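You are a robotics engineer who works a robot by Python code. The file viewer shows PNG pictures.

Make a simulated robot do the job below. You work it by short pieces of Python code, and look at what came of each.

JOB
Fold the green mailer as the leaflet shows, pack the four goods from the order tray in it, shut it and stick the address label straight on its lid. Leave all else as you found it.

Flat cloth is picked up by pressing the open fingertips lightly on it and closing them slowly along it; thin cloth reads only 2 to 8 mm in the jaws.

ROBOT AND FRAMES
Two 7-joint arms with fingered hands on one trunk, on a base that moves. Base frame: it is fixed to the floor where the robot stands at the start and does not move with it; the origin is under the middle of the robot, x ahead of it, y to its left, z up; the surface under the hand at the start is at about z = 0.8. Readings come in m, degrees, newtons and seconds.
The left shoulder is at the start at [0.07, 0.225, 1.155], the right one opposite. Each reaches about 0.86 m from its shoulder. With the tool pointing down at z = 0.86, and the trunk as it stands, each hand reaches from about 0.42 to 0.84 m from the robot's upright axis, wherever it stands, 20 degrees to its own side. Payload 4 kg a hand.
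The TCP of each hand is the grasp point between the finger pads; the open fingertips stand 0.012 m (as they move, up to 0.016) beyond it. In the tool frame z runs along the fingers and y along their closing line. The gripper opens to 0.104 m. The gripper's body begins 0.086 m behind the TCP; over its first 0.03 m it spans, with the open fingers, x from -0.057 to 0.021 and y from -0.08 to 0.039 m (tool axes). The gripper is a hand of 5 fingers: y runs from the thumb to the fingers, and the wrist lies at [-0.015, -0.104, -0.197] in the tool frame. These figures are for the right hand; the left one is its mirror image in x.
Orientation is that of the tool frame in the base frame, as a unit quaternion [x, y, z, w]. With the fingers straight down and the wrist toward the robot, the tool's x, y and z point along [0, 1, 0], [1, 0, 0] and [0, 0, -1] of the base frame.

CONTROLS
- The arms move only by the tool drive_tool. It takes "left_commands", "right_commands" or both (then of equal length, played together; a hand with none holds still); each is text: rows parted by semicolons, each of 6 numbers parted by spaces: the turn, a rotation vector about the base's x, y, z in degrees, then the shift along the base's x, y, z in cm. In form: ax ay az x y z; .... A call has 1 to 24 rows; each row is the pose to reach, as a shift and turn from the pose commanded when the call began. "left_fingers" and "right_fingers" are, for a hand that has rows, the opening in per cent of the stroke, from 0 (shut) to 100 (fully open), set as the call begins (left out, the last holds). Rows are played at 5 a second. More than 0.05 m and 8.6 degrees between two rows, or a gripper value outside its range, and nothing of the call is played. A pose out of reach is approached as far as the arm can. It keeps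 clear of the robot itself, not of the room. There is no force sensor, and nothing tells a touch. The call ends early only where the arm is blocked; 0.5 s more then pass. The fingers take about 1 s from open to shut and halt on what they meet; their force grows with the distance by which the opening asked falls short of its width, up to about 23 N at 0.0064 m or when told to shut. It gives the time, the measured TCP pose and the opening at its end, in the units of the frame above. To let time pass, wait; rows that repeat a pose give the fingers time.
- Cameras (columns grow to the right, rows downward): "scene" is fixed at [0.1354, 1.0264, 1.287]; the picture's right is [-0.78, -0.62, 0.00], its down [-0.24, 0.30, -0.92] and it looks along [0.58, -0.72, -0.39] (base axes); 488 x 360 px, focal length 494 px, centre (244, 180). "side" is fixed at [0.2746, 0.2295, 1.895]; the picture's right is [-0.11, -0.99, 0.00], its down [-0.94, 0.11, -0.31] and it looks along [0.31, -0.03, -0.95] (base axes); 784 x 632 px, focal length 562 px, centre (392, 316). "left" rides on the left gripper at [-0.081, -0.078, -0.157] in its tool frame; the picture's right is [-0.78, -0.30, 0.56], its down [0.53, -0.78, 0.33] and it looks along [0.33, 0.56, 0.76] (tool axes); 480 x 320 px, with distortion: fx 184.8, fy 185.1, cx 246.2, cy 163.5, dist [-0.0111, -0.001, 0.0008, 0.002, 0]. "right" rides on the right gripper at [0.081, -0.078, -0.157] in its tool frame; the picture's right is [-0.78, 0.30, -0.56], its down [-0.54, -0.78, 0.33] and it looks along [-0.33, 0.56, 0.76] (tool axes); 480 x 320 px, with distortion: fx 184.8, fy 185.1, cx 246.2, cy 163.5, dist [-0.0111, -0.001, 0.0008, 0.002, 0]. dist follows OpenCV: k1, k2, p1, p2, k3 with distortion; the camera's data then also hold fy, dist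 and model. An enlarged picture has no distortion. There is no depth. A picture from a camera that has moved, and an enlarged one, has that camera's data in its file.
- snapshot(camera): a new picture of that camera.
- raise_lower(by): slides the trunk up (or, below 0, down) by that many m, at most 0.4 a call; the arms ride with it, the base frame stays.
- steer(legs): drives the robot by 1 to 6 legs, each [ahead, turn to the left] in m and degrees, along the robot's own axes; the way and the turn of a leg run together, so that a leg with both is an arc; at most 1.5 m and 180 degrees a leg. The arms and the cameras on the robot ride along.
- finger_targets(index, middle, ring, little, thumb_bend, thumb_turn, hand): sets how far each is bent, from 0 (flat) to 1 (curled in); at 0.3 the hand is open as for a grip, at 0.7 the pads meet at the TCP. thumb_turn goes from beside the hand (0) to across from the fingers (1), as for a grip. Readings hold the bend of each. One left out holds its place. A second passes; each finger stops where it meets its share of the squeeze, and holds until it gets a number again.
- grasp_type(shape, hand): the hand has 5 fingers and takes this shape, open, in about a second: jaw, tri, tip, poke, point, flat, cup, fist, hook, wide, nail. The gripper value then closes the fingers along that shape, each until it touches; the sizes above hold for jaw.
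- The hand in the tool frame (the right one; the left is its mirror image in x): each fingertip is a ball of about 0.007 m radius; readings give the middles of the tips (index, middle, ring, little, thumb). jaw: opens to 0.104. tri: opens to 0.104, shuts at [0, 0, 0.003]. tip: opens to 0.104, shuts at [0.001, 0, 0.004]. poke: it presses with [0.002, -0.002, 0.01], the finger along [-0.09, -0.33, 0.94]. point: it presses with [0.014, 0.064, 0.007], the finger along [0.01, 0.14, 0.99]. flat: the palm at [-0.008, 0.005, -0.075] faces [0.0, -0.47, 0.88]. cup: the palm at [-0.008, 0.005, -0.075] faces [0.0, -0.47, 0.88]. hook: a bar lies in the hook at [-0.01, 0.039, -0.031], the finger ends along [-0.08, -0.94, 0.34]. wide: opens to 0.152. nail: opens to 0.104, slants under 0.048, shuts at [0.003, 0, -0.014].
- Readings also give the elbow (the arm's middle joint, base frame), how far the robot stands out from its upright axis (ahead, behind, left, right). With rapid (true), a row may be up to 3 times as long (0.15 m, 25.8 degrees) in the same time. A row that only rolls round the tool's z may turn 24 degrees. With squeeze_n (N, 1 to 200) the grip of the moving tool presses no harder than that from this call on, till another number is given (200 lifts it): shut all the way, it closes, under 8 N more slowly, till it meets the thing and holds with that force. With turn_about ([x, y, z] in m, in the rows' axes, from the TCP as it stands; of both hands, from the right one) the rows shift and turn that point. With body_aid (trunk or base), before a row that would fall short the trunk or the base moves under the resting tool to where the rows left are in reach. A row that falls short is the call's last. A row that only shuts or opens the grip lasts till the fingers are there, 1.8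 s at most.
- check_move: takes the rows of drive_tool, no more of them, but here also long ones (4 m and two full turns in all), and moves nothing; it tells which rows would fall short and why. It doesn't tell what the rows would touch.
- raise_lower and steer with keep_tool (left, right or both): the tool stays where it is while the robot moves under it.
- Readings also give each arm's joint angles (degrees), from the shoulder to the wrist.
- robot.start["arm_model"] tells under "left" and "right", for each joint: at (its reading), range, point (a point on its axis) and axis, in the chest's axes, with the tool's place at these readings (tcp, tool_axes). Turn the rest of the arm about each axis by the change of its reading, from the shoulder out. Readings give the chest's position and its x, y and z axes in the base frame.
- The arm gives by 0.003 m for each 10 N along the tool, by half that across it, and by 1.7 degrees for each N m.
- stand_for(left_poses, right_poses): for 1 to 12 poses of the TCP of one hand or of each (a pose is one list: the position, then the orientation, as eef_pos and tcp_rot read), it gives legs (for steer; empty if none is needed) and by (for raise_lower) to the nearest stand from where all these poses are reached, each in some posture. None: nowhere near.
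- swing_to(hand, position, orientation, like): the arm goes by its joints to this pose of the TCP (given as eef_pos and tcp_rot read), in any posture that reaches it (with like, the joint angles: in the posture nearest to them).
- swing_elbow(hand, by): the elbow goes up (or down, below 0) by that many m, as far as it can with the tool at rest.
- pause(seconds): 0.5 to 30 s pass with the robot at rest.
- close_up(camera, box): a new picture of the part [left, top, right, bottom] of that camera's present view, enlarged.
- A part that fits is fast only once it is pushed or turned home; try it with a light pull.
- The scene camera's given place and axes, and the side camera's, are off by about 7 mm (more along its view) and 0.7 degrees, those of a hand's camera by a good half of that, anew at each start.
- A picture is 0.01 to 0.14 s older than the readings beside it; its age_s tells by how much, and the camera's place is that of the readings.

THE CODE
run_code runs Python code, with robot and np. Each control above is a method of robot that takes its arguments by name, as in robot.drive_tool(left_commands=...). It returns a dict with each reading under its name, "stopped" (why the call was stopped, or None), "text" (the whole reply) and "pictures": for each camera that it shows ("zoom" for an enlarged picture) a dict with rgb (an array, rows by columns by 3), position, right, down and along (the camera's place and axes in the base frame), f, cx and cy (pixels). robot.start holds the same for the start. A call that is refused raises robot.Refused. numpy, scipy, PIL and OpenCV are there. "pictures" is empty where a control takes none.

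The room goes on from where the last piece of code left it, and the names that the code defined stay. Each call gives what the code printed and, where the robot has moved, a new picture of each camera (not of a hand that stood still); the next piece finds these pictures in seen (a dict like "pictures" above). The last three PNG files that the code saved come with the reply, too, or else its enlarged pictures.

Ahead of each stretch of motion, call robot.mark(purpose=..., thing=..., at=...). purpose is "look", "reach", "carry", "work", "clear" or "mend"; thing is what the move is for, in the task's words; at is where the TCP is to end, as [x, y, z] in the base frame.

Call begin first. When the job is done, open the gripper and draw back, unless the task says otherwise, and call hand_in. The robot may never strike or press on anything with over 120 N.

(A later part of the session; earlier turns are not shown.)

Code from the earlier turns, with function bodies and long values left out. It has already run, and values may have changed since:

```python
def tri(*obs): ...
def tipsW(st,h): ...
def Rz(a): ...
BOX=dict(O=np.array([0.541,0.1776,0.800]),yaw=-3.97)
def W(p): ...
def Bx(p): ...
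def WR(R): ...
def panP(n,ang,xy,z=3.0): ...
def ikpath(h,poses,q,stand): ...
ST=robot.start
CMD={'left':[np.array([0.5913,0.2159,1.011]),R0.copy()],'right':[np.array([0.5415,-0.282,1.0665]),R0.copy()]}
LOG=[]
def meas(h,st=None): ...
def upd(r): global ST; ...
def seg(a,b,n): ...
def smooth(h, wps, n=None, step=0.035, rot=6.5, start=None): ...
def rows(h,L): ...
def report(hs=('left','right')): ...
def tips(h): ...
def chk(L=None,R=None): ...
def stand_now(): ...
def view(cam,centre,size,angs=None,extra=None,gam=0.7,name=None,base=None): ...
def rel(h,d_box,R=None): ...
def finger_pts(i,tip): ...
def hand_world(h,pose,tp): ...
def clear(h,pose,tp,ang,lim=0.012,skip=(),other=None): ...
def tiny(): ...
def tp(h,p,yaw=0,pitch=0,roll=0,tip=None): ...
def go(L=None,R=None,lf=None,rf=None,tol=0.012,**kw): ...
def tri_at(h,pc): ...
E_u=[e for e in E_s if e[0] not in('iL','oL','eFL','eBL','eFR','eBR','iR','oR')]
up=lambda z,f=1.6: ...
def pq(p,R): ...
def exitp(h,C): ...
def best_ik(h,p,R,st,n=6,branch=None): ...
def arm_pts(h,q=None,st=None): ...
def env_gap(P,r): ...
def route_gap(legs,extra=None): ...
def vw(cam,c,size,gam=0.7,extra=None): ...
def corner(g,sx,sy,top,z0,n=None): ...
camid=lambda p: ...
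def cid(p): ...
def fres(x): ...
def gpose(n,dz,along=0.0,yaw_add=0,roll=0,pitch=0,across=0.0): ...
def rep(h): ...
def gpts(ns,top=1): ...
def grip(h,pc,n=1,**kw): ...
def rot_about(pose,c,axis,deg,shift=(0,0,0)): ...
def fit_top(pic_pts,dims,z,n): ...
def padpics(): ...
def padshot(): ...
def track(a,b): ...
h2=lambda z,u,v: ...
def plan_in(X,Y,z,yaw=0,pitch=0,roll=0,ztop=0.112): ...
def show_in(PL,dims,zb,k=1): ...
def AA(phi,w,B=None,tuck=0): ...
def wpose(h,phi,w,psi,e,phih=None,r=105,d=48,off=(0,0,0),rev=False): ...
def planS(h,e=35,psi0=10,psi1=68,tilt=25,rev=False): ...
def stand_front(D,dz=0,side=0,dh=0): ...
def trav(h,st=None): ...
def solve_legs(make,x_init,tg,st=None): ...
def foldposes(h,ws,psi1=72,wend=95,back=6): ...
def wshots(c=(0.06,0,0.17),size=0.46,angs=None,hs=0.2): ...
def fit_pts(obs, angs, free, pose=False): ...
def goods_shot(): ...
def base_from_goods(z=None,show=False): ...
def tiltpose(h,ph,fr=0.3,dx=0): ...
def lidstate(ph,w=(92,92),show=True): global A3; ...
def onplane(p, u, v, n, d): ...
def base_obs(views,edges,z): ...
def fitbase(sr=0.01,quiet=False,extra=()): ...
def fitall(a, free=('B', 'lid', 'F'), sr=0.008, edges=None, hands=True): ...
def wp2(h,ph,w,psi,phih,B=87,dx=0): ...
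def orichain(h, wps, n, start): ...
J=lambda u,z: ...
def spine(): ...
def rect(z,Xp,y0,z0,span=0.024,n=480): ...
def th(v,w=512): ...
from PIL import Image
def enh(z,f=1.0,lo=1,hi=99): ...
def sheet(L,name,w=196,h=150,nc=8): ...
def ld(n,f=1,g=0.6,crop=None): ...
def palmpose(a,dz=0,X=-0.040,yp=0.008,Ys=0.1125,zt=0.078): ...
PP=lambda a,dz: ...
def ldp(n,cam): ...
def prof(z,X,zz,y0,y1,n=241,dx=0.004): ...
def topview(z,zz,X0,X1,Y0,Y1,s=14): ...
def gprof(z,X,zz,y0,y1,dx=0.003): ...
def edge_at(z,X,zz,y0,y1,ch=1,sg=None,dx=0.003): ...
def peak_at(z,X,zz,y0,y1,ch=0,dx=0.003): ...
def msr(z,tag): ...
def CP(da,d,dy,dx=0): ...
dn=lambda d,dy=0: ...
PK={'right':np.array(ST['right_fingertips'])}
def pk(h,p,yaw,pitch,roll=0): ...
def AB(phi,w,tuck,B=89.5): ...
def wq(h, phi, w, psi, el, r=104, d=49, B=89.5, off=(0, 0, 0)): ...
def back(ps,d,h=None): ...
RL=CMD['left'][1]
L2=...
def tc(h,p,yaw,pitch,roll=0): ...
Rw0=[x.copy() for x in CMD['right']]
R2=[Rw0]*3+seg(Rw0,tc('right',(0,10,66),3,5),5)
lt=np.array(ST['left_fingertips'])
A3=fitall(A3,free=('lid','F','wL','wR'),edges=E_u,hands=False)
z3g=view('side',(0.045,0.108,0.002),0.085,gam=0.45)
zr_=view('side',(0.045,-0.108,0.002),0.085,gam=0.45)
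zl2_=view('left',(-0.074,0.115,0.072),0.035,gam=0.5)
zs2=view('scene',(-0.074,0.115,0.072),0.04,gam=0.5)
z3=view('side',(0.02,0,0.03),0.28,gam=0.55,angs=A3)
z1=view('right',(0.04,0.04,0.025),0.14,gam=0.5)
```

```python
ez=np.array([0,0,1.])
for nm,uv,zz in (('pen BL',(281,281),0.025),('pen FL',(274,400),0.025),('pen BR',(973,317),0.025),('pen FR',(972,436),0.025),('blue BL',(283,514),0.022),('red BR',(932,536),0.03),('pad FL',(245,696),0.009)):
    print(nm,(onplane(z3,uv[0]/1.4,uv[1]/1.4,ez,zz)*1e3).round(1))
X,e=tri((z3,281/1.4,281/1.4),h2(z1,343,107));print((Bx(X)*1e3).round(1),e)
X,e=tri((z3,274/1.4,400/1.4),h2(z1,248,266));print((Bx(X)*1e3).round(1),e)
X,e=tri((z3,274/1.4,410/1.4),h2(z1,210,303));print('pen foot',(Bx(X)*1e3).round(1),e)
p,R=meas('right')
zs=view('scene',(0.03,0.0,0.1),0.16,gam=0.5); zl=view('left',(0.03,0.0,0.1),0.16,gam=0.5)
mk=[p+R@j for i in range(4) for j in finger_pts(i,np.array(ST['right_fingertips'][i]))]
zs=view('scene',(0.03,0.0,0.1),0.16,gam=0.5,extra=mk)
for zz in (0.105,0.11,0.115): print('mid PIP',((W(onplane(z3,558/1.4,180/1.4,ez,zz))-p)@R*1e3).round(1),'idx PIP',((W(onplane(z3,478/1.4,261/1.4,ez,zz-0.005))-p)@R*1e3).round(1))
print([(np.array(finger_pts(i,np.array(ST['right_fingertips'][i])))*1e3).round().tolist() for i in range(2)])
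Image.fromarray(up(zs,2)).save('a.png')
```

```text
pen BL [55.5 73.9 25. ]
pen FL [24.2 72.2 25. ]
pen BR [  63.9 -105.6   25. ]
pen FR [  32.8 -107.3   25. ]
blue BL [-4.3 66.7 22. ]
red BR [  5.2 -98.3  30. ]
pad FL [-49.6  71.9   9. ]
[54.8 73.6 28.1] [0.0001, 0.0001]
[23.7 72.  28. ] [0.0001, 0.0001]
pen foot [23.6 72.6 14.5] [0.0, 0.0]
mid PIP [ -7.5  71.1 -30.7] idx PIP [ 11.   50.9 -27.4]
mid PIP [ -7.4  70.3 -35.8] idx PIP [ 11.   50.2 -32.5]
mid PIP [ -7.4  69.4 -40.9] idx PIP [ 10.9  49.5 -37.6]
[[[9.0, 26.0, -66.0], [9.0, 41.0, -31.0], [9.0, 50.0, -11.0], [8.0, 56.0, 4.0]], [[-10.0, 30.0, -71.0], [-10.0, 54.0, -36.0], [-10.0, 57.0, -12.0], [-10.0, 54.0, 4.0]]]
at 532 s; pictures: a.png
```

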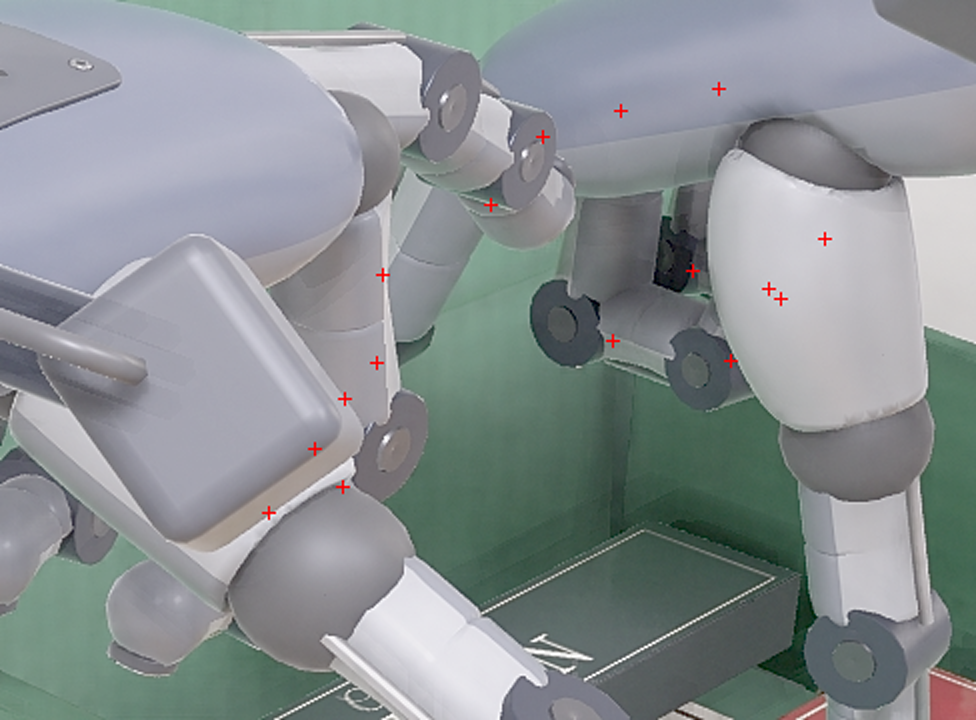

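```python
WL0=back(wq('left',95.3,60,50,38,B=87),60); WLw=(WL0[0]+Rz(BOX['yaw'])@np.array([-0.04,0.085,-0.02]),WL0[1])
Lw=orichain('left',[rel('left',(0,70,10),CMD['left'][1]),WLw],20,CMD['left'])
Rp=smooth('right',[tc('right',(30,20,62),-6,3),tc('right',(38.5,22,44),-10,2)],n=6)
Rp=[CMD['right']]*3+Rp; Rp+=[Rp[-1]]*(len(Lw)-len(Rp))
TIP=lambda h,pc:np.array([[0.002,0.007+0.052*pc/100,0.004],PK['right'][1],PK['right'][2],PK['right'][3],[0,-0.008-0.052*pc/100,0.003]])*[1 if h=='right' else -1,1,1]
for a,b in list(zip(Lw,Rp))[::2]: print(clear('left',a,tri_at('left',30),A3,other=hand_world('right',b,TIP('right',42))),'|',clear('right',b,TIP('right',42),A3))
for ps in (tc('right',(38.5,22,22),-10,2),tc('right',(38.5,37,25),-13,2)): print(clear('right',ps,TIP('right',42),A3,other=hand_world('left',WLw,tri_at('left',30))))
chk(L=Lw,R=Rp[:-2]+[tc('right',(38.5,22,22),-10,2),tc('right',(38.5,37,25),-13,2)]);tiny()
```

```text
| 
 | 
 | 
 | lid/f0:8 B/f0:8 B/t0:9 lid/t0:11
 | lid/f0:-4 B/f0:-4 B/t0:-2 B/f1:11 lid/f1:11
 | lid/f0:-4 B/f0:-4 B/t0:-2 B/f1:11 lid/f1:11
 | lid/f0:-4 B/f0:-4 B/t0:-2 B/f1:11 lid/f1:11
 | lid/f0:-4 B/f0:-4 B/t0:-2 B/f1:11 lid/f1:11
 | lid/f0:-4 B/f0:-4 B/t0:-2 B/f1:11 lid/f1:11
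 | lid/f0:-4 B/f0:-4 B/t0:-2 B/f1:11 lid/f1:11
B/f0:-5 B/t0:-3 lid/f0:3 floor/t4:8 B/f1:9 floor/t0:9 lid/f1:9
B/f0:-5 B/t0:-2 lid/f0:2 B/f1:10 lid/f1:10 floor/t4:11
every row is in reach
left fingertips at the last pose, as now bent (base frame): [[0.453, 0.461, 1.026], [0.544, 0.518, 0.987], [0.444, 0.472, 0.999], [0.443, 0.481, 0.983], [0.465, 0.42, 1.116]]
right fingertips at the last pose, as now bent (base frame): [[0.554, 0.21, 0.825], [0.547, 0.194, 0.825], [0.481, 0.207, 0.882], [0.475, 0.197, 0.888], [0.447, 0.251, 0.823]]
at 532 s; pictures: scene, side
```

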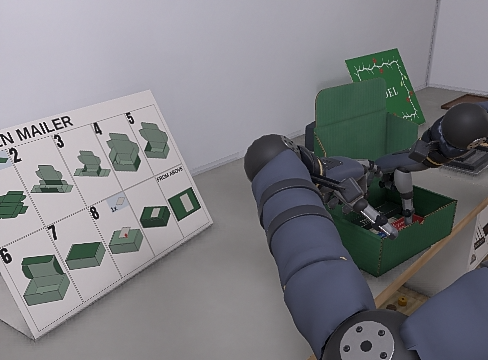

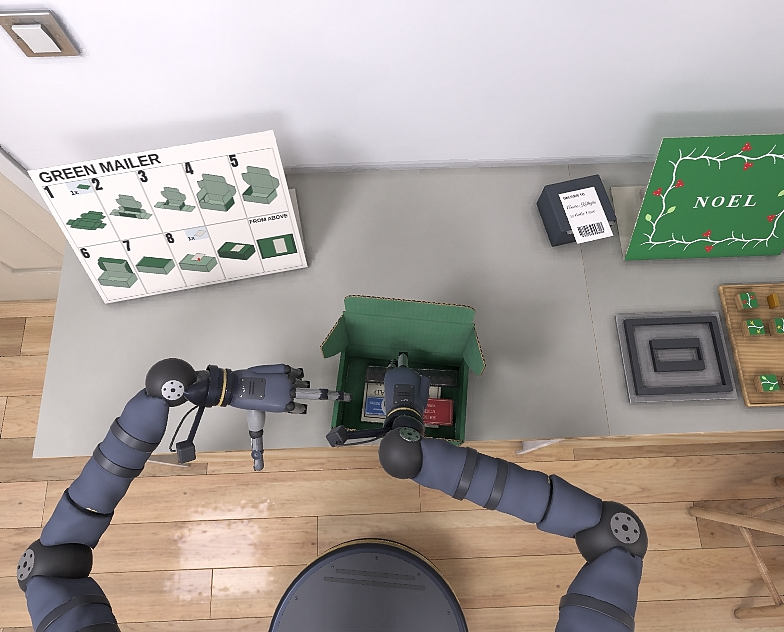

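```python
upd(robot.grasp_type(shape='tip',hand='right'))
robot.mark(purpose='reach',thing='left wing of the lid',at=WLw[0].round(3).tolist())
upd(robot.grasp_type(shape='tri',hand='left'))
upd(robot.snapshot(camera='right')) if False else None
TI2=np.array([e['right_fingertips'] for e in LOG[-2:]]); print(TI2[:,0]*1e3,TI2[-1]*1e3)
it=TI2[-1][0]
def ik2(p,yaw=-4,pitch=-9): return tp('right',np.array(p)/1e3,yaw,pitch,0,tip=it)
Rp=smooth('right',[ik2((62,-15,66),-1,-4),ik2((70.5,-22,60)),ik2((70.5,-22,38))],n=7)
for ps in Rp[::2]+[ik2((70.5,-22,22)),ik2((52,-10,22))]: print((Bx(ps[0]+ps[1]@TI2[-1][4])*1e3).round(),clear('right',ps,TI2[-1],A3))
chk(L=Lw,R=Rp+[Rp[-1]]*(len(Lw)-len(Rp)-2)+[ik2((70.5,-22,22)),ik2((52,-10,22))]);tiny()
```

```text
[[-0.5 54.3  4. ]
 [-0.5 54.3  4. ]] [[ -0.5  54.3   4. ]
 [ -9.6  -4.4 -47. ]
 [-24.1  -7.  -54.6]
 [-36.8  -8.1 -60.4]
 [  0.8 -60.    1.1]]
[-58.   4.  63.] F/f4:5 F/t4:5
[-53.  -4.  70.] F/t4:12
[-46. -11.  74.] B/t0:7 B/f0:11 lid/f0:11 lid/t0:11
[-42. -13.  59.] B/t0:3 B/f0:6 lid/f0:11
[-42. -13.  43.] B/t0:2 B/f0:5
[-60.  -1.  43.] F/f4:6 F/t4:6
every row is in reach
left fingertips at the last pose, as now bent (base frame): [[0.53, 0.482, 1.0], [0.524, 0.489, 0.985], [0.438, 0.493, 1.013], [0.429, 0.5, 1.007], [0.435, 0.412, 1.007]]
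right fingertips at the last pose, as now bent (base frame): [[0.503, 0.178, 0.824], [0.453, 0.183, 0.884], [0.447, 0.168, 0.892], [0.444, 0.157, 0.898], [0.395, 0.209, 0.845]]
at 534 s; pictures: scene, left, side
```

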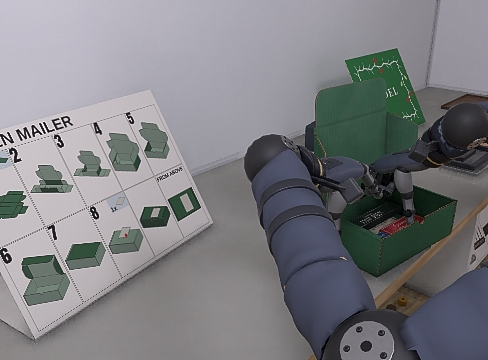

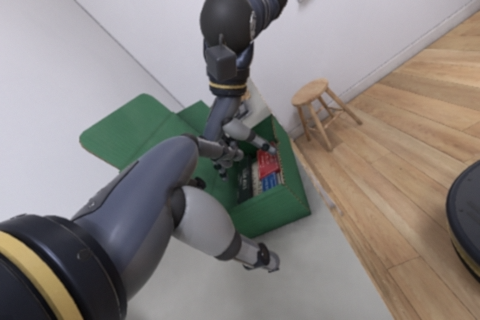

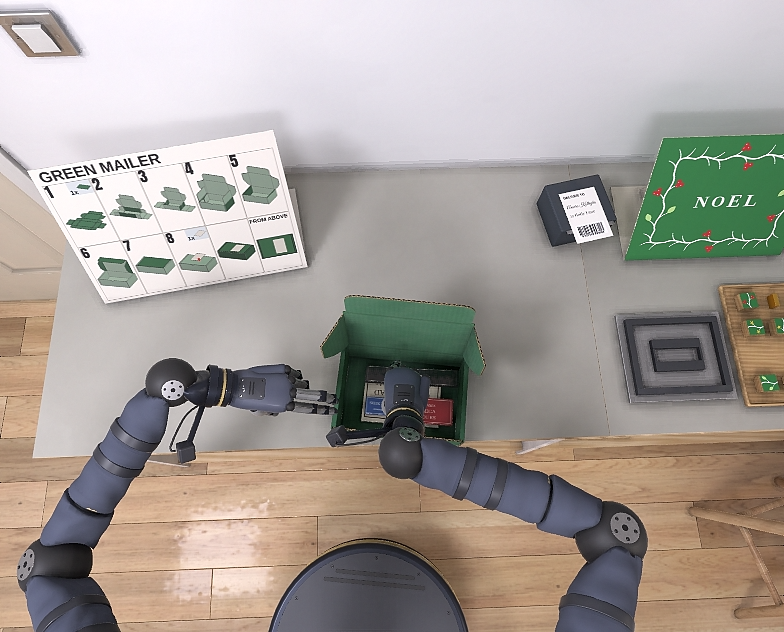

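```python
Lw=orichain('left',[rel('left',(0,50,40),CMD['left'][1]),WL0],20,CMD['left'])
Rq=smooth('right',[ik2((62,-15,66),-1,-4),ik2((69,-22,60)),ik2((69,-22,38))],n=12); Rq=[CMD['right']]*8+Rq
print([clear('left',a,tri_at('left',30),A3,other=hand_world('right',b,TI2[-1])) for a,b in list(zip(Lw,Rq))[::2]])
r=robot.check_move(left_commands=rows('left',Lw),right_commands=rows('right',Rq))['text']; print(r[:60])
if r.startswith('every'):
    robot.mark(purpose='mend',thing='pen box in the mailer',at=Rq[-1][0].round(3).tolist())
    go(L=Lw,R=Rq,lf=30); report(); t=tipsW(ST,'right')[0]; print(tips('right'),np.array(ST['right_fingertips'][0])*1e3)
    z1=view('right',Bx(t)-[0,0,0.008],0.08,gam=0.45,extra=[t]+[W((0.0599+0.047*(-0.02-y),y,0.025)) for y in (-0.03,-0.02,-0.01,0,0.01)]+[W((0.076,y,0.002)) for y in (-0.02,0,0.02)]); z2=view('scene',Bx(t),0.10,gam=0.45,extra=[t])
    Image.fromarray(up(z1,2)).save('a.png');Image.fromarray(up(z2,2)).save('b.png')
```

```text
['', '', '', '', '', '', '', '', '', '']
every row is in reach
left fingertips at the last pose, as n
left tcp(box) [ 10.8 168.1 219.2] err mm [-2.   0.4  0.4] deg [-0.2 -0.2 -0. ] w 0.0327 q [ 34  25 -28 126   8 -92 107] el [0.22 0.64 0.92]
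right tcp(box) [ 15.5 -17.3  52.3] err mm [-0.5  0.7  1.9] deg [-0.1 -0.4  0.1] w 0.1 q [ 70  22 -79  90  44 -83  72] el [ 0.2  -0.06  1.06]
t 540.1 chest z 1.1617
[[ 68.5 -21.4  40.2]
 [ 17.5 -27.   99.4]
 [ 15.1 -41.4 107.3]
 [ 14.  -54.1 113.2]
 [-43.8 -12.4  60.2]] [-0.5 54.3  4. ]
at 540 s; pictures: scene, right, left, side, a.png, b.png
```

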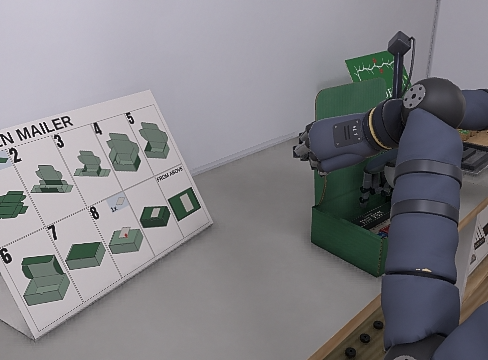

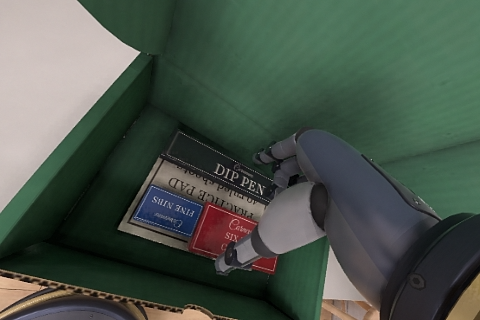

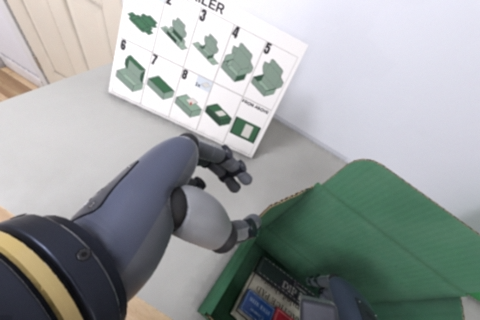

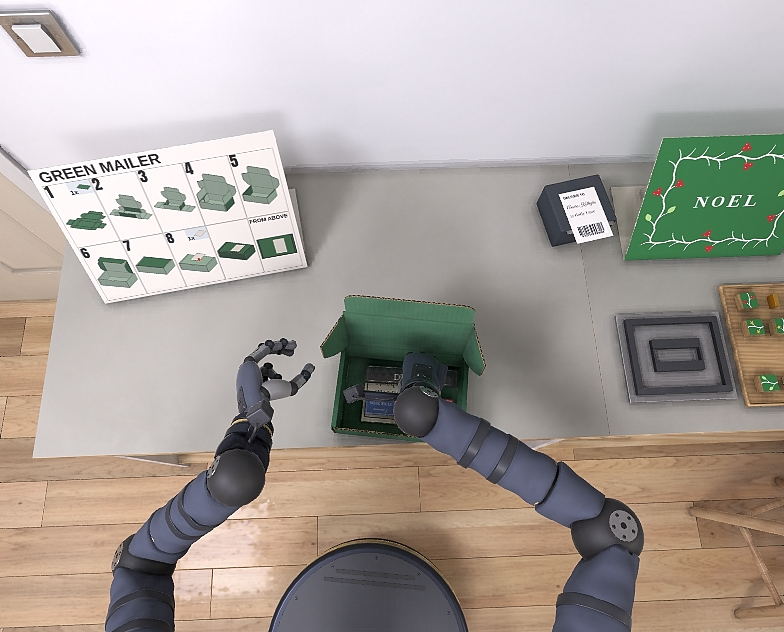

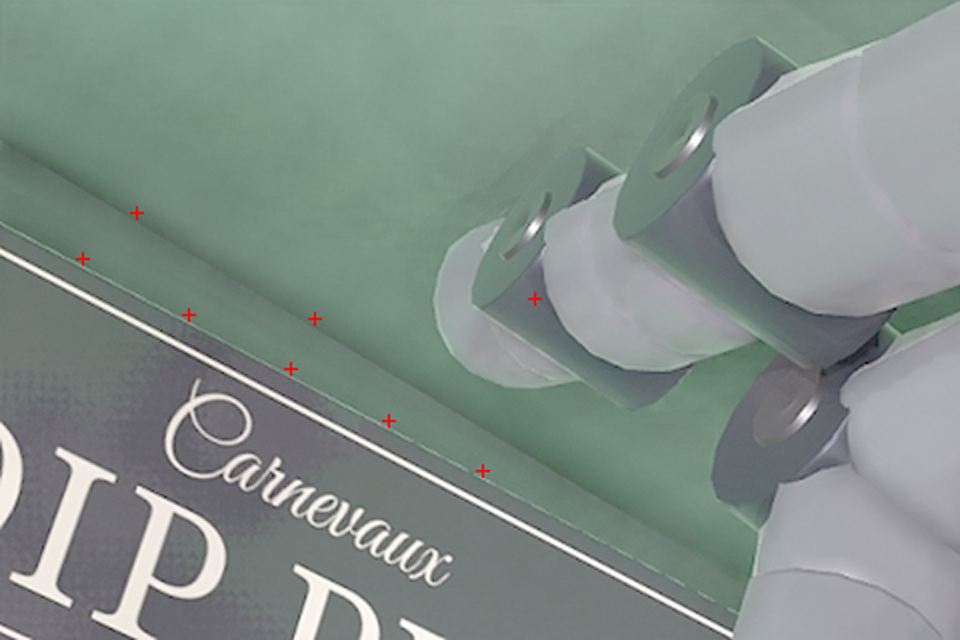

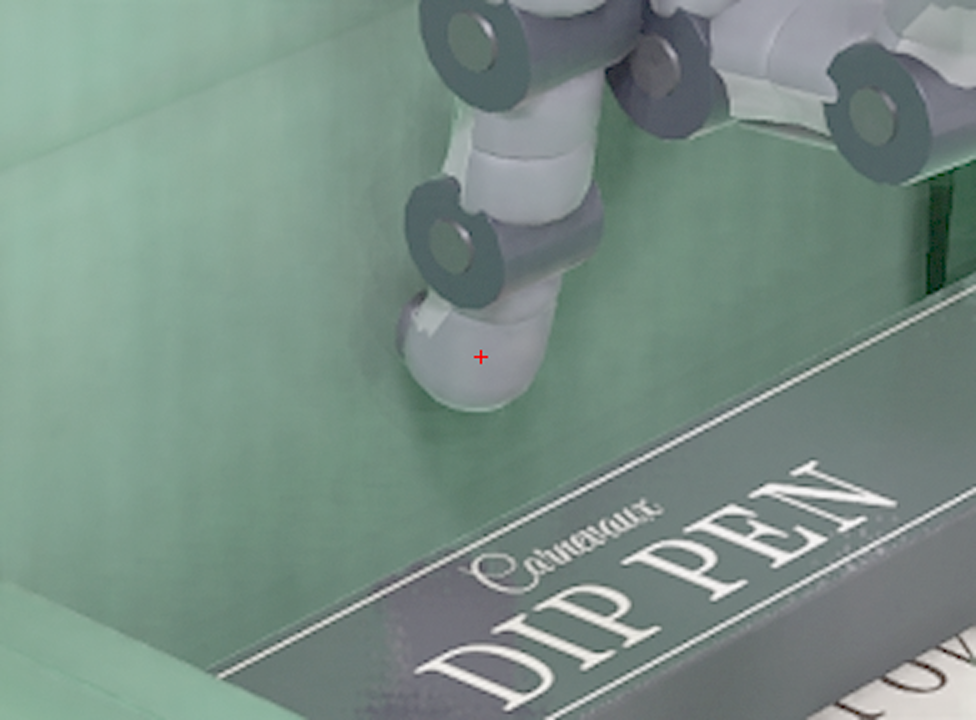

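```python
go(R=[ik2(p) for p in ((69.3,-22,28),(69,-22,20),(66,-21,19),(61,-17.5,19),(56,-13.5,19),(51.5,-10,19))]); report(['right']); print(tips('right'))
z3=view('side',(0.02,0,0.03),0.28,gam=0.55); z2=view('scene',(0.04,-0.07,0.02),0.16,gam=0.45)
Image.fromarray(up(z3,1.4)).save('a.png');Image.fromarray(up(z2,2)).save('b.png')
```

```text
right tcp(box) [-0.2 -5.6 32.1] err mm [ 1.1 -0.   0.7] deg [ 0.3 -0.1 -0. ] w 0.1 q [ 68  21 -81  92  43 -83  75] el [ 0.2  -0.06  1.05]
t 542.1 chest z 1.1619
[[ 52.6  -9.7  19.7]
 [  2.  -15.6  79.2]
 [ -0.4 -30.   87. ]
 [ -1.4 -42.7  92.8]
 [-59.5  -0.6  40.4]]
at 542 s; pictures: scene, right, side, a.png, b.png
```

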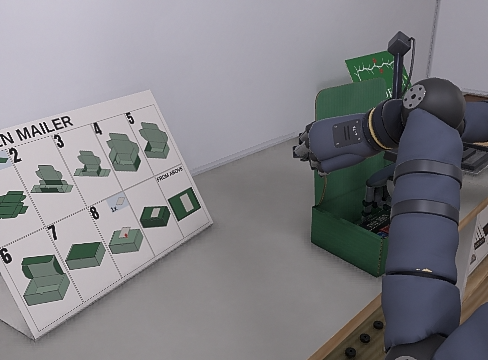

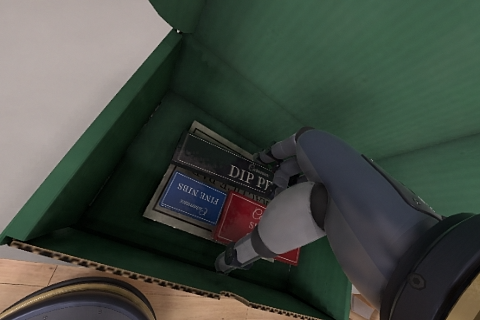

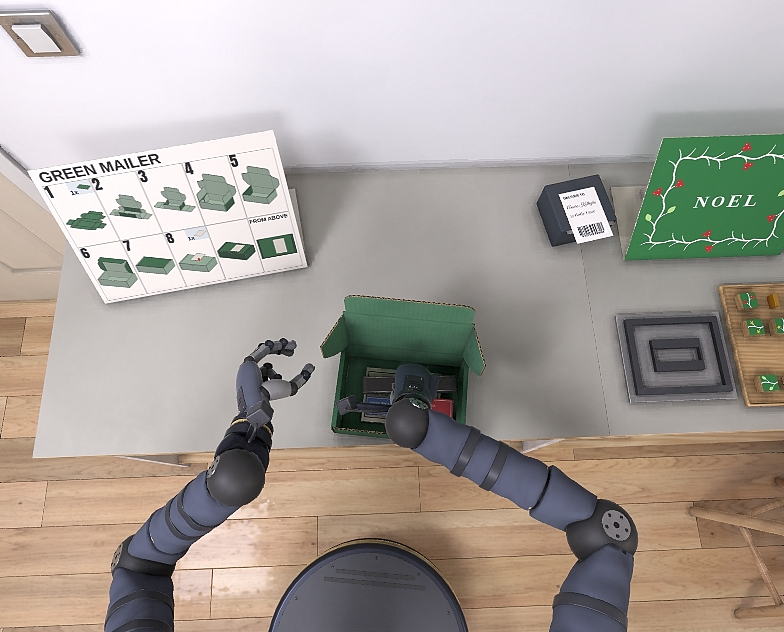

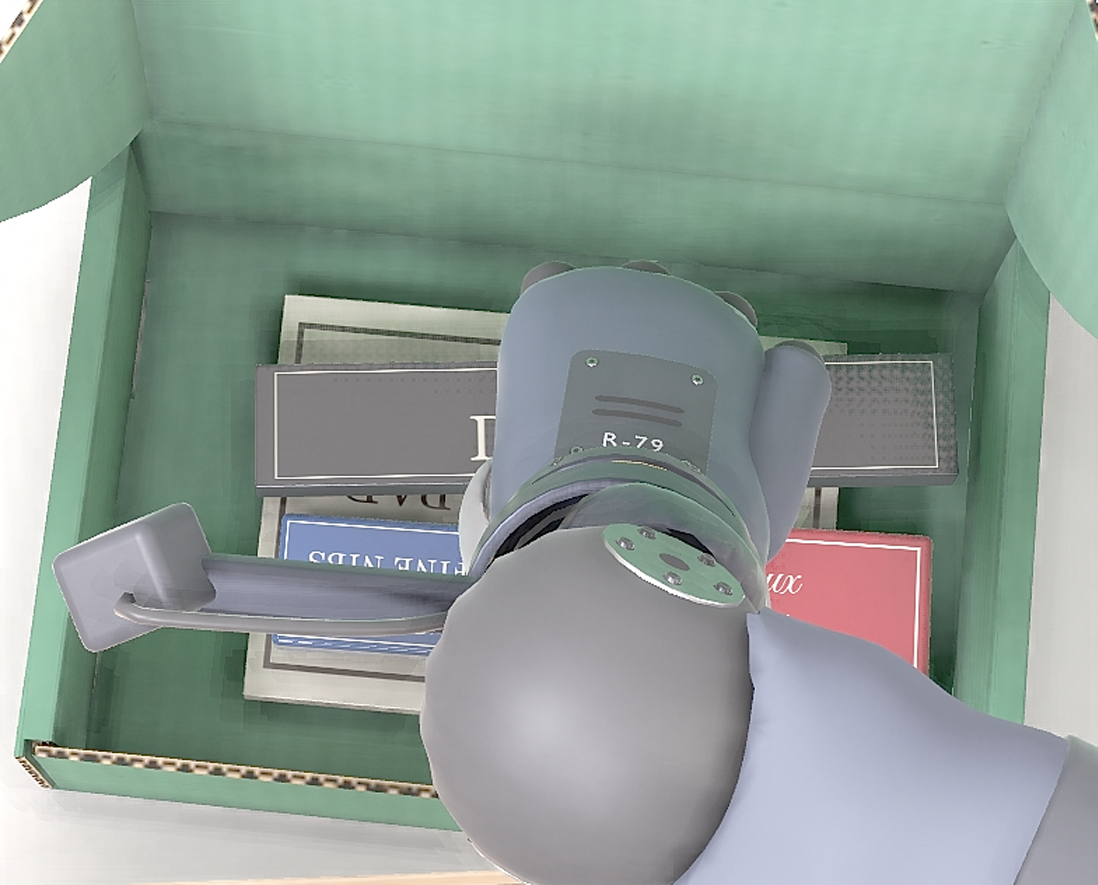

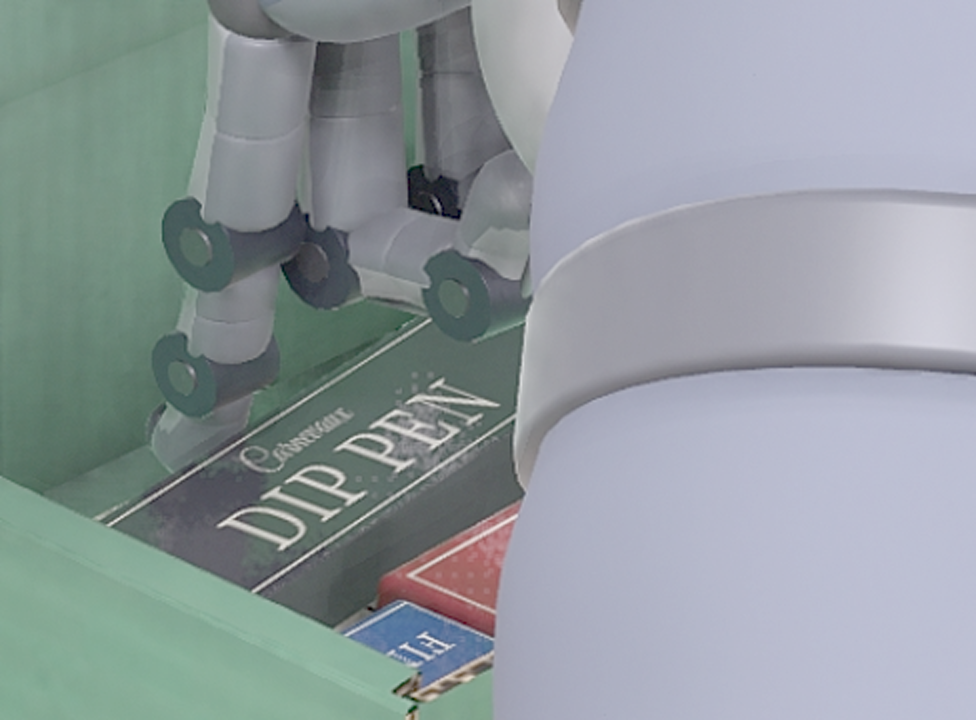

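```python
for nm,uv in (('BL',(257,365)),('FL',(255,487)),('BR',(955,353)),('FR',(957,474))): print(nm,(onplane(z3,uv[0]/1.4,uv[1]/1.4,ez,0.025)*1e3).round(1))
Rq=[ik2(p,y) for p,y in (((56,-18,20),-3),((59,-36,20),-1),((58.5,-50,20),0),((55,-48.5,20),0),((50,-45,20),0),((45.5,-41,20),0))]
print([clear('right',ps,TI2[-1],A3) for ps in Rq[2::3]])
go(R=Rq); report(['right']); print(tips('right')[0])
z3=view('side',(0.02,0,0.03),0.28,gam=0.55); z1=view('left',(0.02,0.05,0.02),0.25,gam=0.5)
Image.fromarray(up(z3,1.4)).save('a.png')
```

```text
BL [32.9 77.6 25. ]
FL [ 1.3 74.4 25. ]
BR [  54.  -101.5   25. ]
FR [  22.6 -104.1   25. ]
['floor/t0:10 iR/f3:12', 'F/f4:-0 F/t4:-0 floor/t0:10']
right tcp(box) [ -7.7 -40.5  35.2] err mm [-0.2  0.1  2.8] deg [ 0.1 -0.1 -0.1] w 0.1 q [ 67  28 -80  97  44 -80  70] el [ 0.17 -0.09  1.05]
t 543.8 chest z 1.1619
[ 45.4 -41.   22.8]
at 544 s; pictures: scene, right, side, a.png
```

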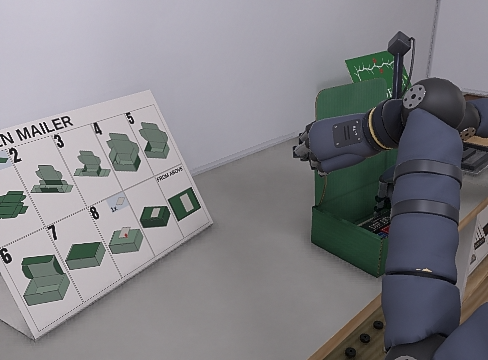

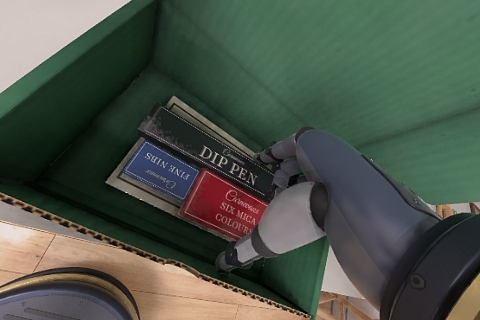

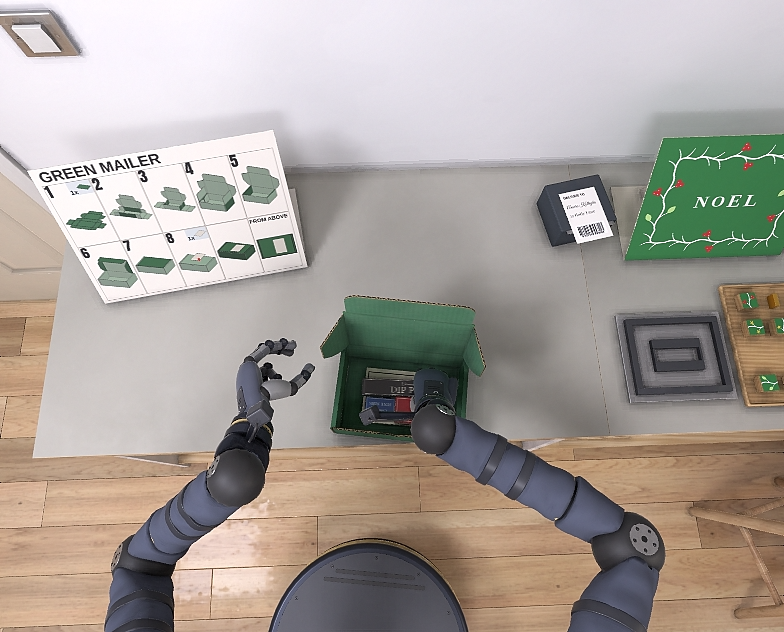

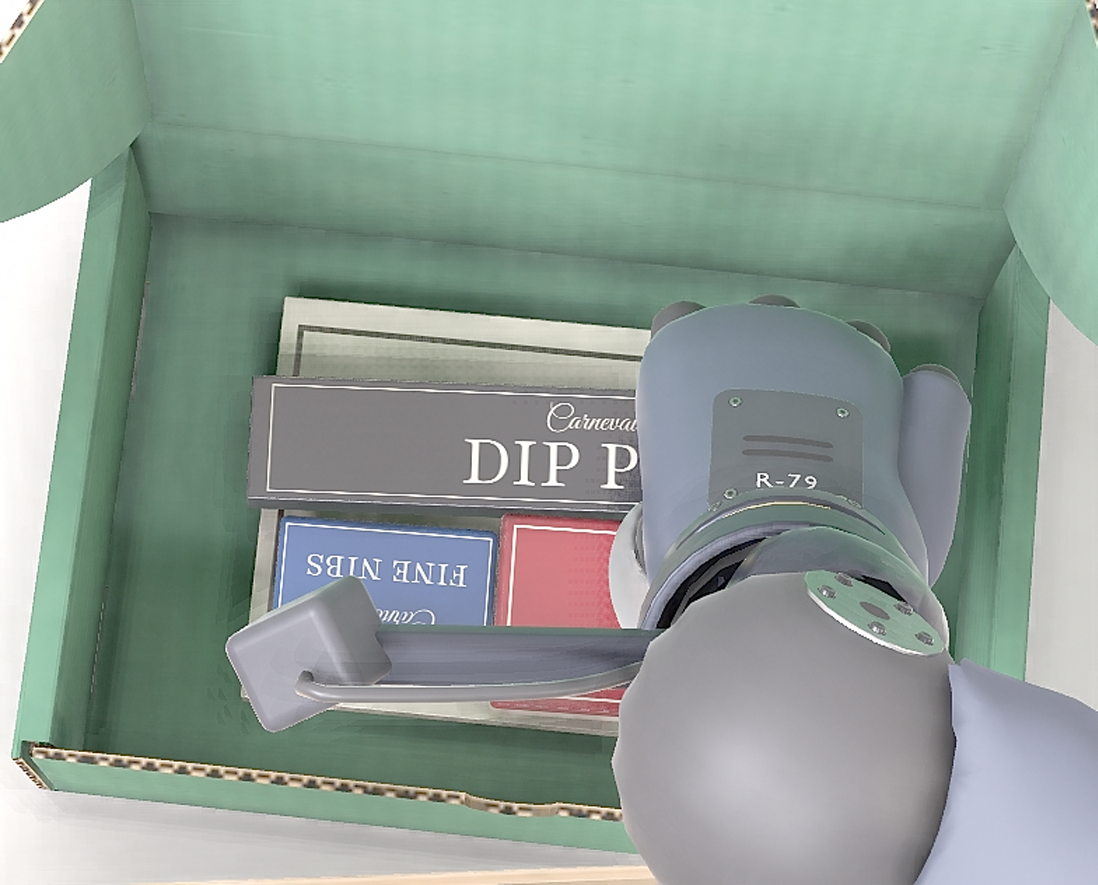

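```python
C0=panP('tuck',A3,[(299,0)],1.5)[0]*1e3; T0=panP('tuck',A3,[(366,0)],1.5)[0]*1e3; H0=panP('lid',A3,[(149.5,0)],1.5)[0]*1e3; print(H0,C0,T0)
YT=-15
def tk(th,pitch,lead=0,phi=95.3,s=50,yaw=0):
    C=H0+149.5*np.array([-np.cos(np.radians(phi)),0,np.sin(np.radians(phi))]); a=np.radians(phi-th)
    G=C+s*np.array([-np.cos(a),0,np.sin(a)]); u=(H0-G)/np.linalg.norm(H0-G); G=G+lead*u+[0,YT,0]
    return tp('right',G/1e3,yaw,pitch,0,tip=(0,0,0.003))
pre=back(tk(0,15),42)
FT=[tk(*a) for a in ((4,20,1),(11,27,4),(20,34,7),(30,41,8),(41,47,7.5),(52,52,7),(63,55,6),(73,57,5.5),(80,58,5))]
Ru=smooth('right',[ik2((50,-40,60),0,-7),tc('right',(0,-30,200),0,5),tc('right',(30,-18,320),0,12),pre],step=0.04)
LHw=hand_world('left',CMD['left'],tri_at('left',30))
for ps in Ru: print((Bx(ps[0])*1e3).round(),clear('right',ps,TIP('right',100),A3,other=LHw,lim=0.02))
st=stand_now()
for o in ikpath('right',Ru[::3]+[pre,tk(0,15)]+FT[::2],ST['right_joint angles'],st): print(o)
chk(R=Ru[1::2]+[pre,tk(0,15)]+FT);tiny()
```

```text
[83.2356  0.     74.2635] [ 97.045    0.     223.1243] [103.2338   0.     289.8379]
[ -5. -39.  57.] F/t4:2 F/f4:7
[ -3. -38.  84.] F/t4:9 B/t0:20 lid/t0:20
[ -0. -35. 116.] lid/t0:20
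[  4. -33. 152.] lid/t0:18
[ 11. -29. 191.] lid/t0:15
[ 20. -26. 229.] tuck/t0:10 lid/t0:11 tuck/f0:19
[ 32. -23. 263.] tuck/t0:2 tuck/f0:12
[ 48. -19. 291.] tuck/t0:3 tuck/f0:16
[ 67. -17. 310.] 
[ 90. -15. 316.] 
(array([ 76.,  29., -88.,  99.,  48., -78.,  75.]), np.float64(0.0), array([ 0.18, -0.09,  1.09]), 37)
(array([ 90.,  30., -92., 104.,  53., -80.,  80.]), np.float64(0.0), array([ 0.19, -0.1 ,  1.16]), 35)
(array([104.,  27., -93., 102.,  58., -80.,  79.]), np.float64(0.0), array([ 0.19, -0.09,  1.23]), 35)
(array([105.,  23., -89.,  90.,  55., -77.,  71.]), np.float64(0.0), array([ 0.2 , -0.06,  1.24]), 38)
(array([104.,  23., -89.,  90.,  55., -78.,  71.]), np.float64(0.0), array([ 0.2 , -0.06,  1.24]), 37)
(array([ 98.,  23., -88.,  89.,  49., -76.,  72.]), np.float64(0.0), array([ 0.21, -0.07,  1.21]), 39)
(array([ 96.,  24., -87.,  94.,  42., -77.,  75.]), np.float64(0.0), array([ 0.21, -0.07,  1.2 ]), 38)
(array([ 85.,  27., -82., 106.,  18., -82.,  80.]), np.float64(0.0), array([ 0.2 , -0.08,  1.14]), 33)
(array([ 62.,  25., -67., 112., -12., -83.,  70.]), np.float64(0.0), array([ 0.18, -0.07,  1.02]), 32)
(array([ 43.,  19., -55., 114., -31., -73.,  61.]), np.float64(0.0), array([ 0.13, -0.03,  0.94]), 30)
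(array([ 35.,  16., -50., 114., -39., -67.,  59.]), np.float64(0.0), array([ 0.1 , -0.01,  0.91]), 30)
every row is in reach
right fingertips at the last pose, as now bent (base frame): [[0.529, 0.167, 1.079], [0.455, 0.174, 1.057], [0.443, 0.16, 1.058], [0.435, 0.149, 1.061], [0.469, 0.179, 0.984]]
at 544 s; pictures: scene, side
```

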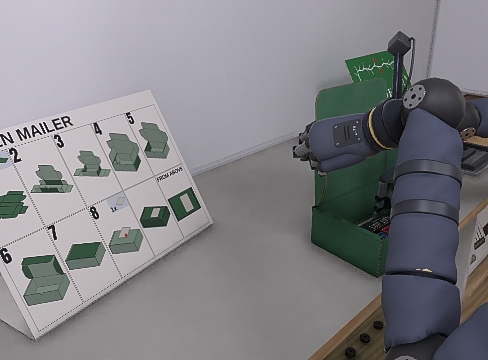

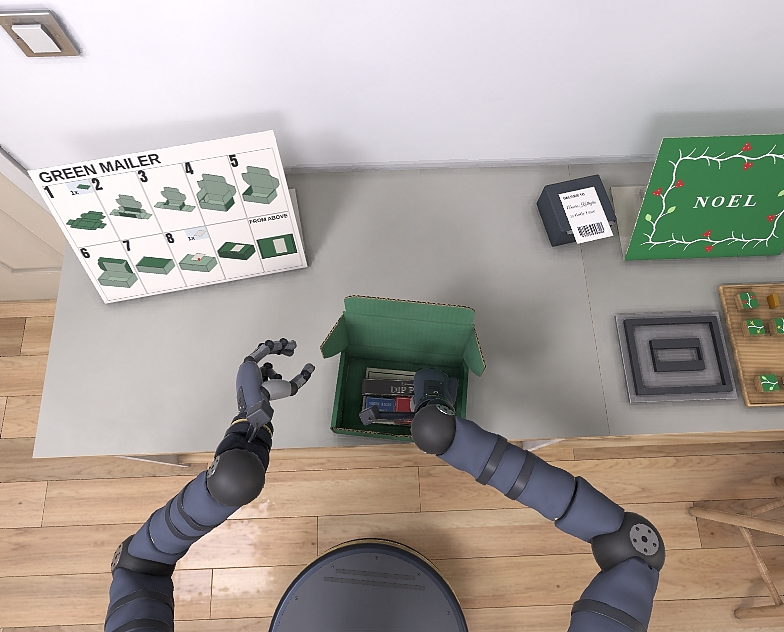

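```python
pre=back(tk(0,15),48)
Ru=[ik2((49,-41,27),0),ik2((55,-40,48),0,-8)]; Ru+=smooth('right',[tc('right',(5,-36,130),0,-2),tc('right',(-10,-28,230),0,6),tc('right',(20,-18,345),0,12),pre],step=0.045,start=Ru[-1])
for ps in Ru: print((Bx(ps[0])*1e3).round(),clear('right',ps,TI2[-1],A3,other=LHw,lim=0.015))
print('open',clear('right',pre,tri_at('right',100),A3,lim=0.02))
robot.mark(purpose='reach',thing='tuck flap of the lid',at=tk(0,15)[0].round(3).tolist())
if min(float(x.split(':')[-1]) for ps in Ru[3:] for x in (clear('right',ps,TI2[-1],A3,lim=0.03).split() or ['a:99']))>8:
    go(R=Ru); upd(robot.grasp_type(shape='tri',hand='right')); report(['right'])
    A3=fitall(A3,free=('lid','F','wL','wR'),edges=E_u,hands=False)
    z3=view('side',(0.0,0,0.03),0.30,gam=0.55); z1=view('right',(0.10,-0.01,0.285),0.16,gam=0.6,angs=A3,extra=tipsW(ST,'right')[[0,1,4]]); z2=view('scene',(0.09,0.0,0.26),0.3,gam=0.6,angs=A3)
    Image.fromarray(up(z3,1.3)).save('a.png');Image.fromarray(up(z1,2)).save('b.png');Image.fromarray(up(z2,2)).save('c.png')
```

```text
[ -4. -41.  39.] F/f4:3 F/t4:3
[  2. -40.  60.] F/t4:8 F/f4:10
[  2. -38.  86.] 
[  2. -36. 116.] 
[  2. -34. 152.] 
[  4. -30. 193.] 
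[  9. -27. 236.] 
[ 20. -23. 275.] 
[ 38. -20. 306.] 
[ 62. -17. 323.] 
[ 88. -15. 322.] 
open 
right tcp(box) [ 88.5 -14.9 322.9] err mm [0.1 0.1 0.7] deg [-0.  -0.  -0.1] w 0.1005 q [ 93  21 -72  90  45 -87  63] el [ 0.22 -0.05  1.18]
t 547.4 chest z 1.1607
box [0.4543 0.1984 0.8005] -12.33 14 [28, 15, 29, 17, 5] med 0.18 {'lid': -2.3, 'F': 93.4, 'wL': 60.5, 'wR': 69.2} phi 95.3
at 547 s; pictures: scene, right, side, a.png, b.png, c.png
```

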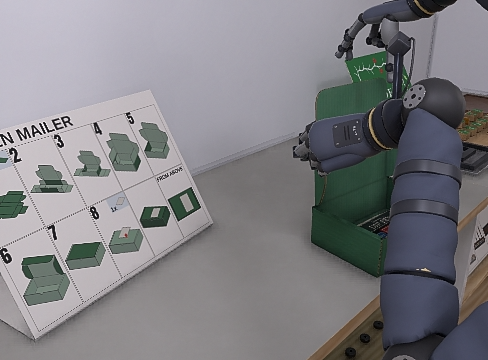

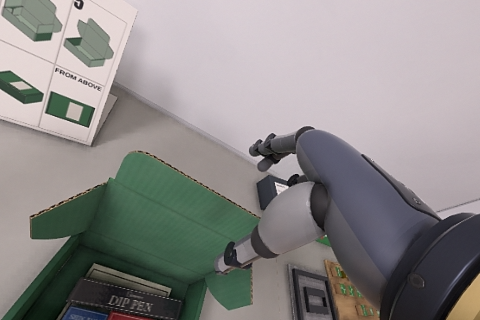

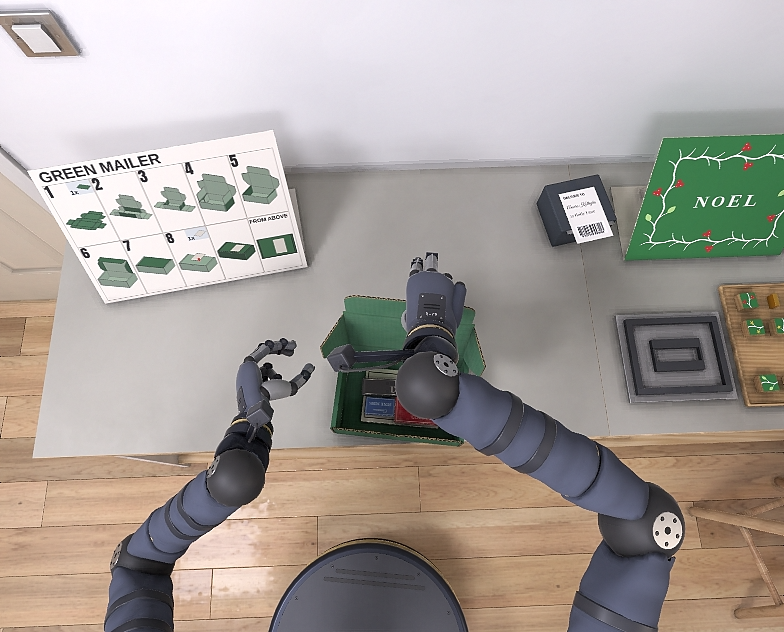

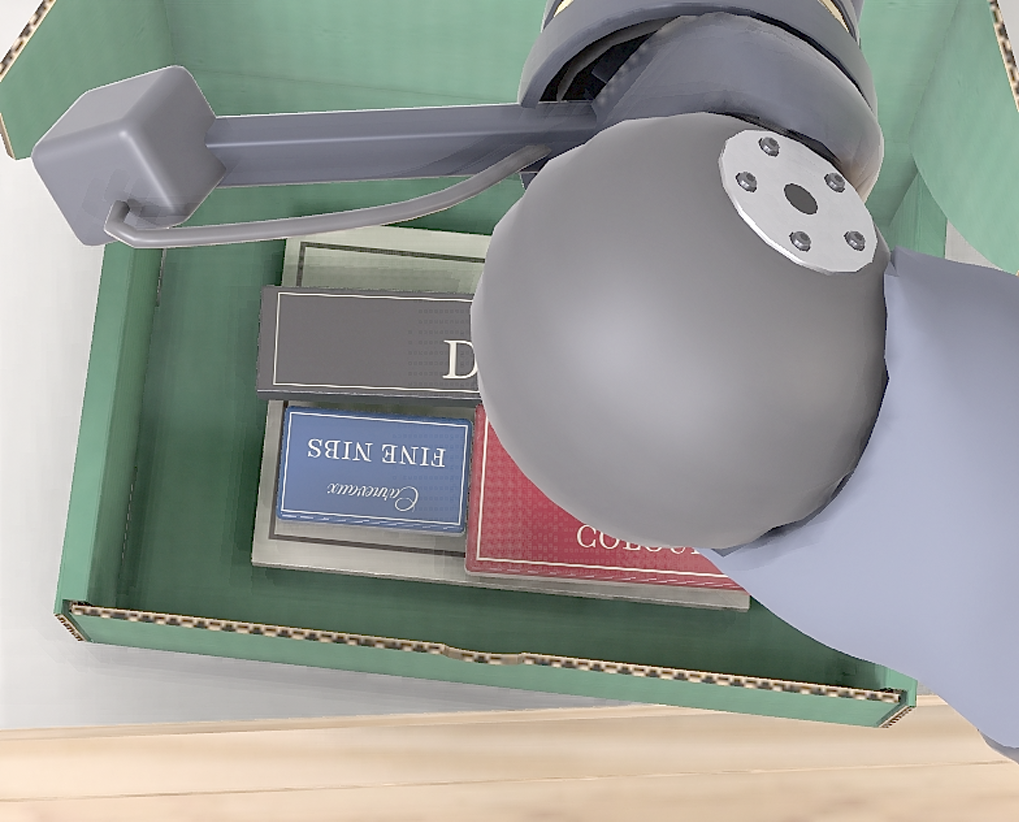

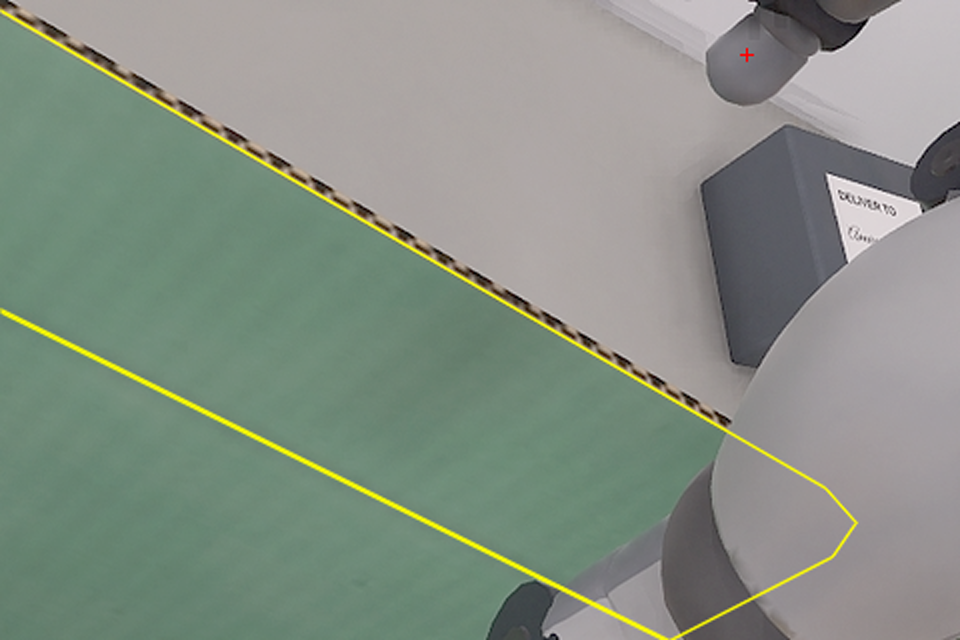

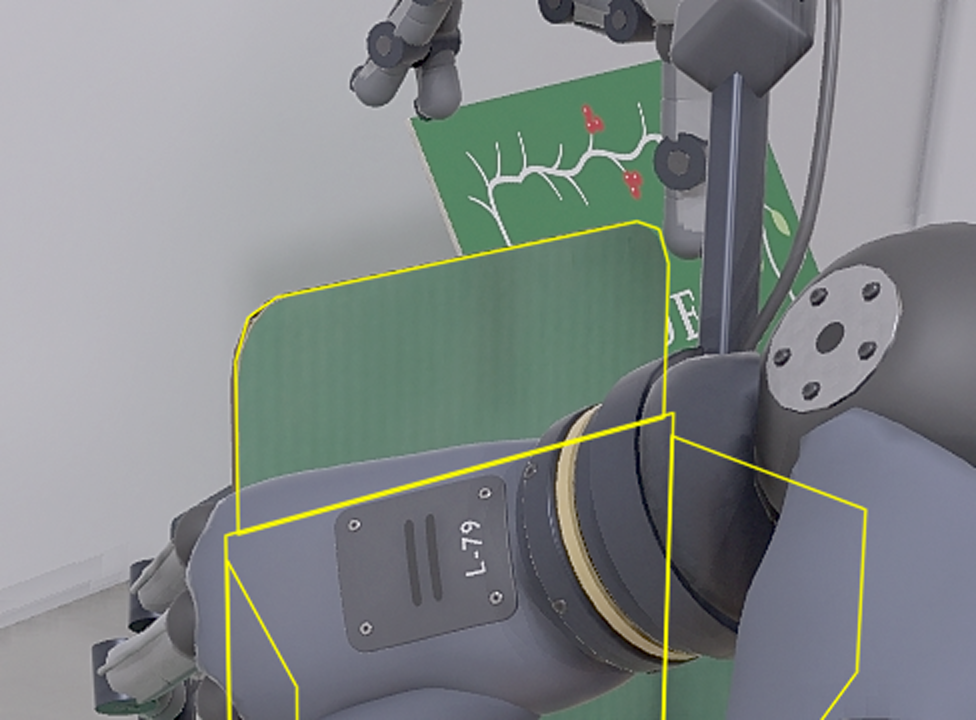

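```python
g0=tk(0,15)
Rd=smooth('right',[(W((0.104,YT/1e3,0.31)),g0[1]),g0],n=5)
go(R=Rd,rf=24); grip('right',0); report(['right']); print(tips('right')[[0,1,4]])
z1=view('right',(0.10,-0.01,0.27),0.10,gam=0.6,angs=A3); z2=view('scene',(0.09,0.0,0.26),0.3,gam=0.6,angs=A3)
Image.fromarray(up(z1,2)).save('b.png');Image.fromarray(up(z2,2)).save('c.png')
```

```text
right tcp(box) [100.3 -15.1 276.4] err mm [-0.6  0.   0.6] deg [0.1 0.2 0.1] w 0.0 q [ 88  21 -74  90  41 -84  64] el [ 0.22 -0.06  1.16]
t 550.2 chest z 1.1606
[[105.5  -6.3 273.7]
 [106.3 -24.4 274.6]
 [ 93.8 -15.  271. ]]
at 550 s; pictures: scene, right, side, b.png, c.png
```

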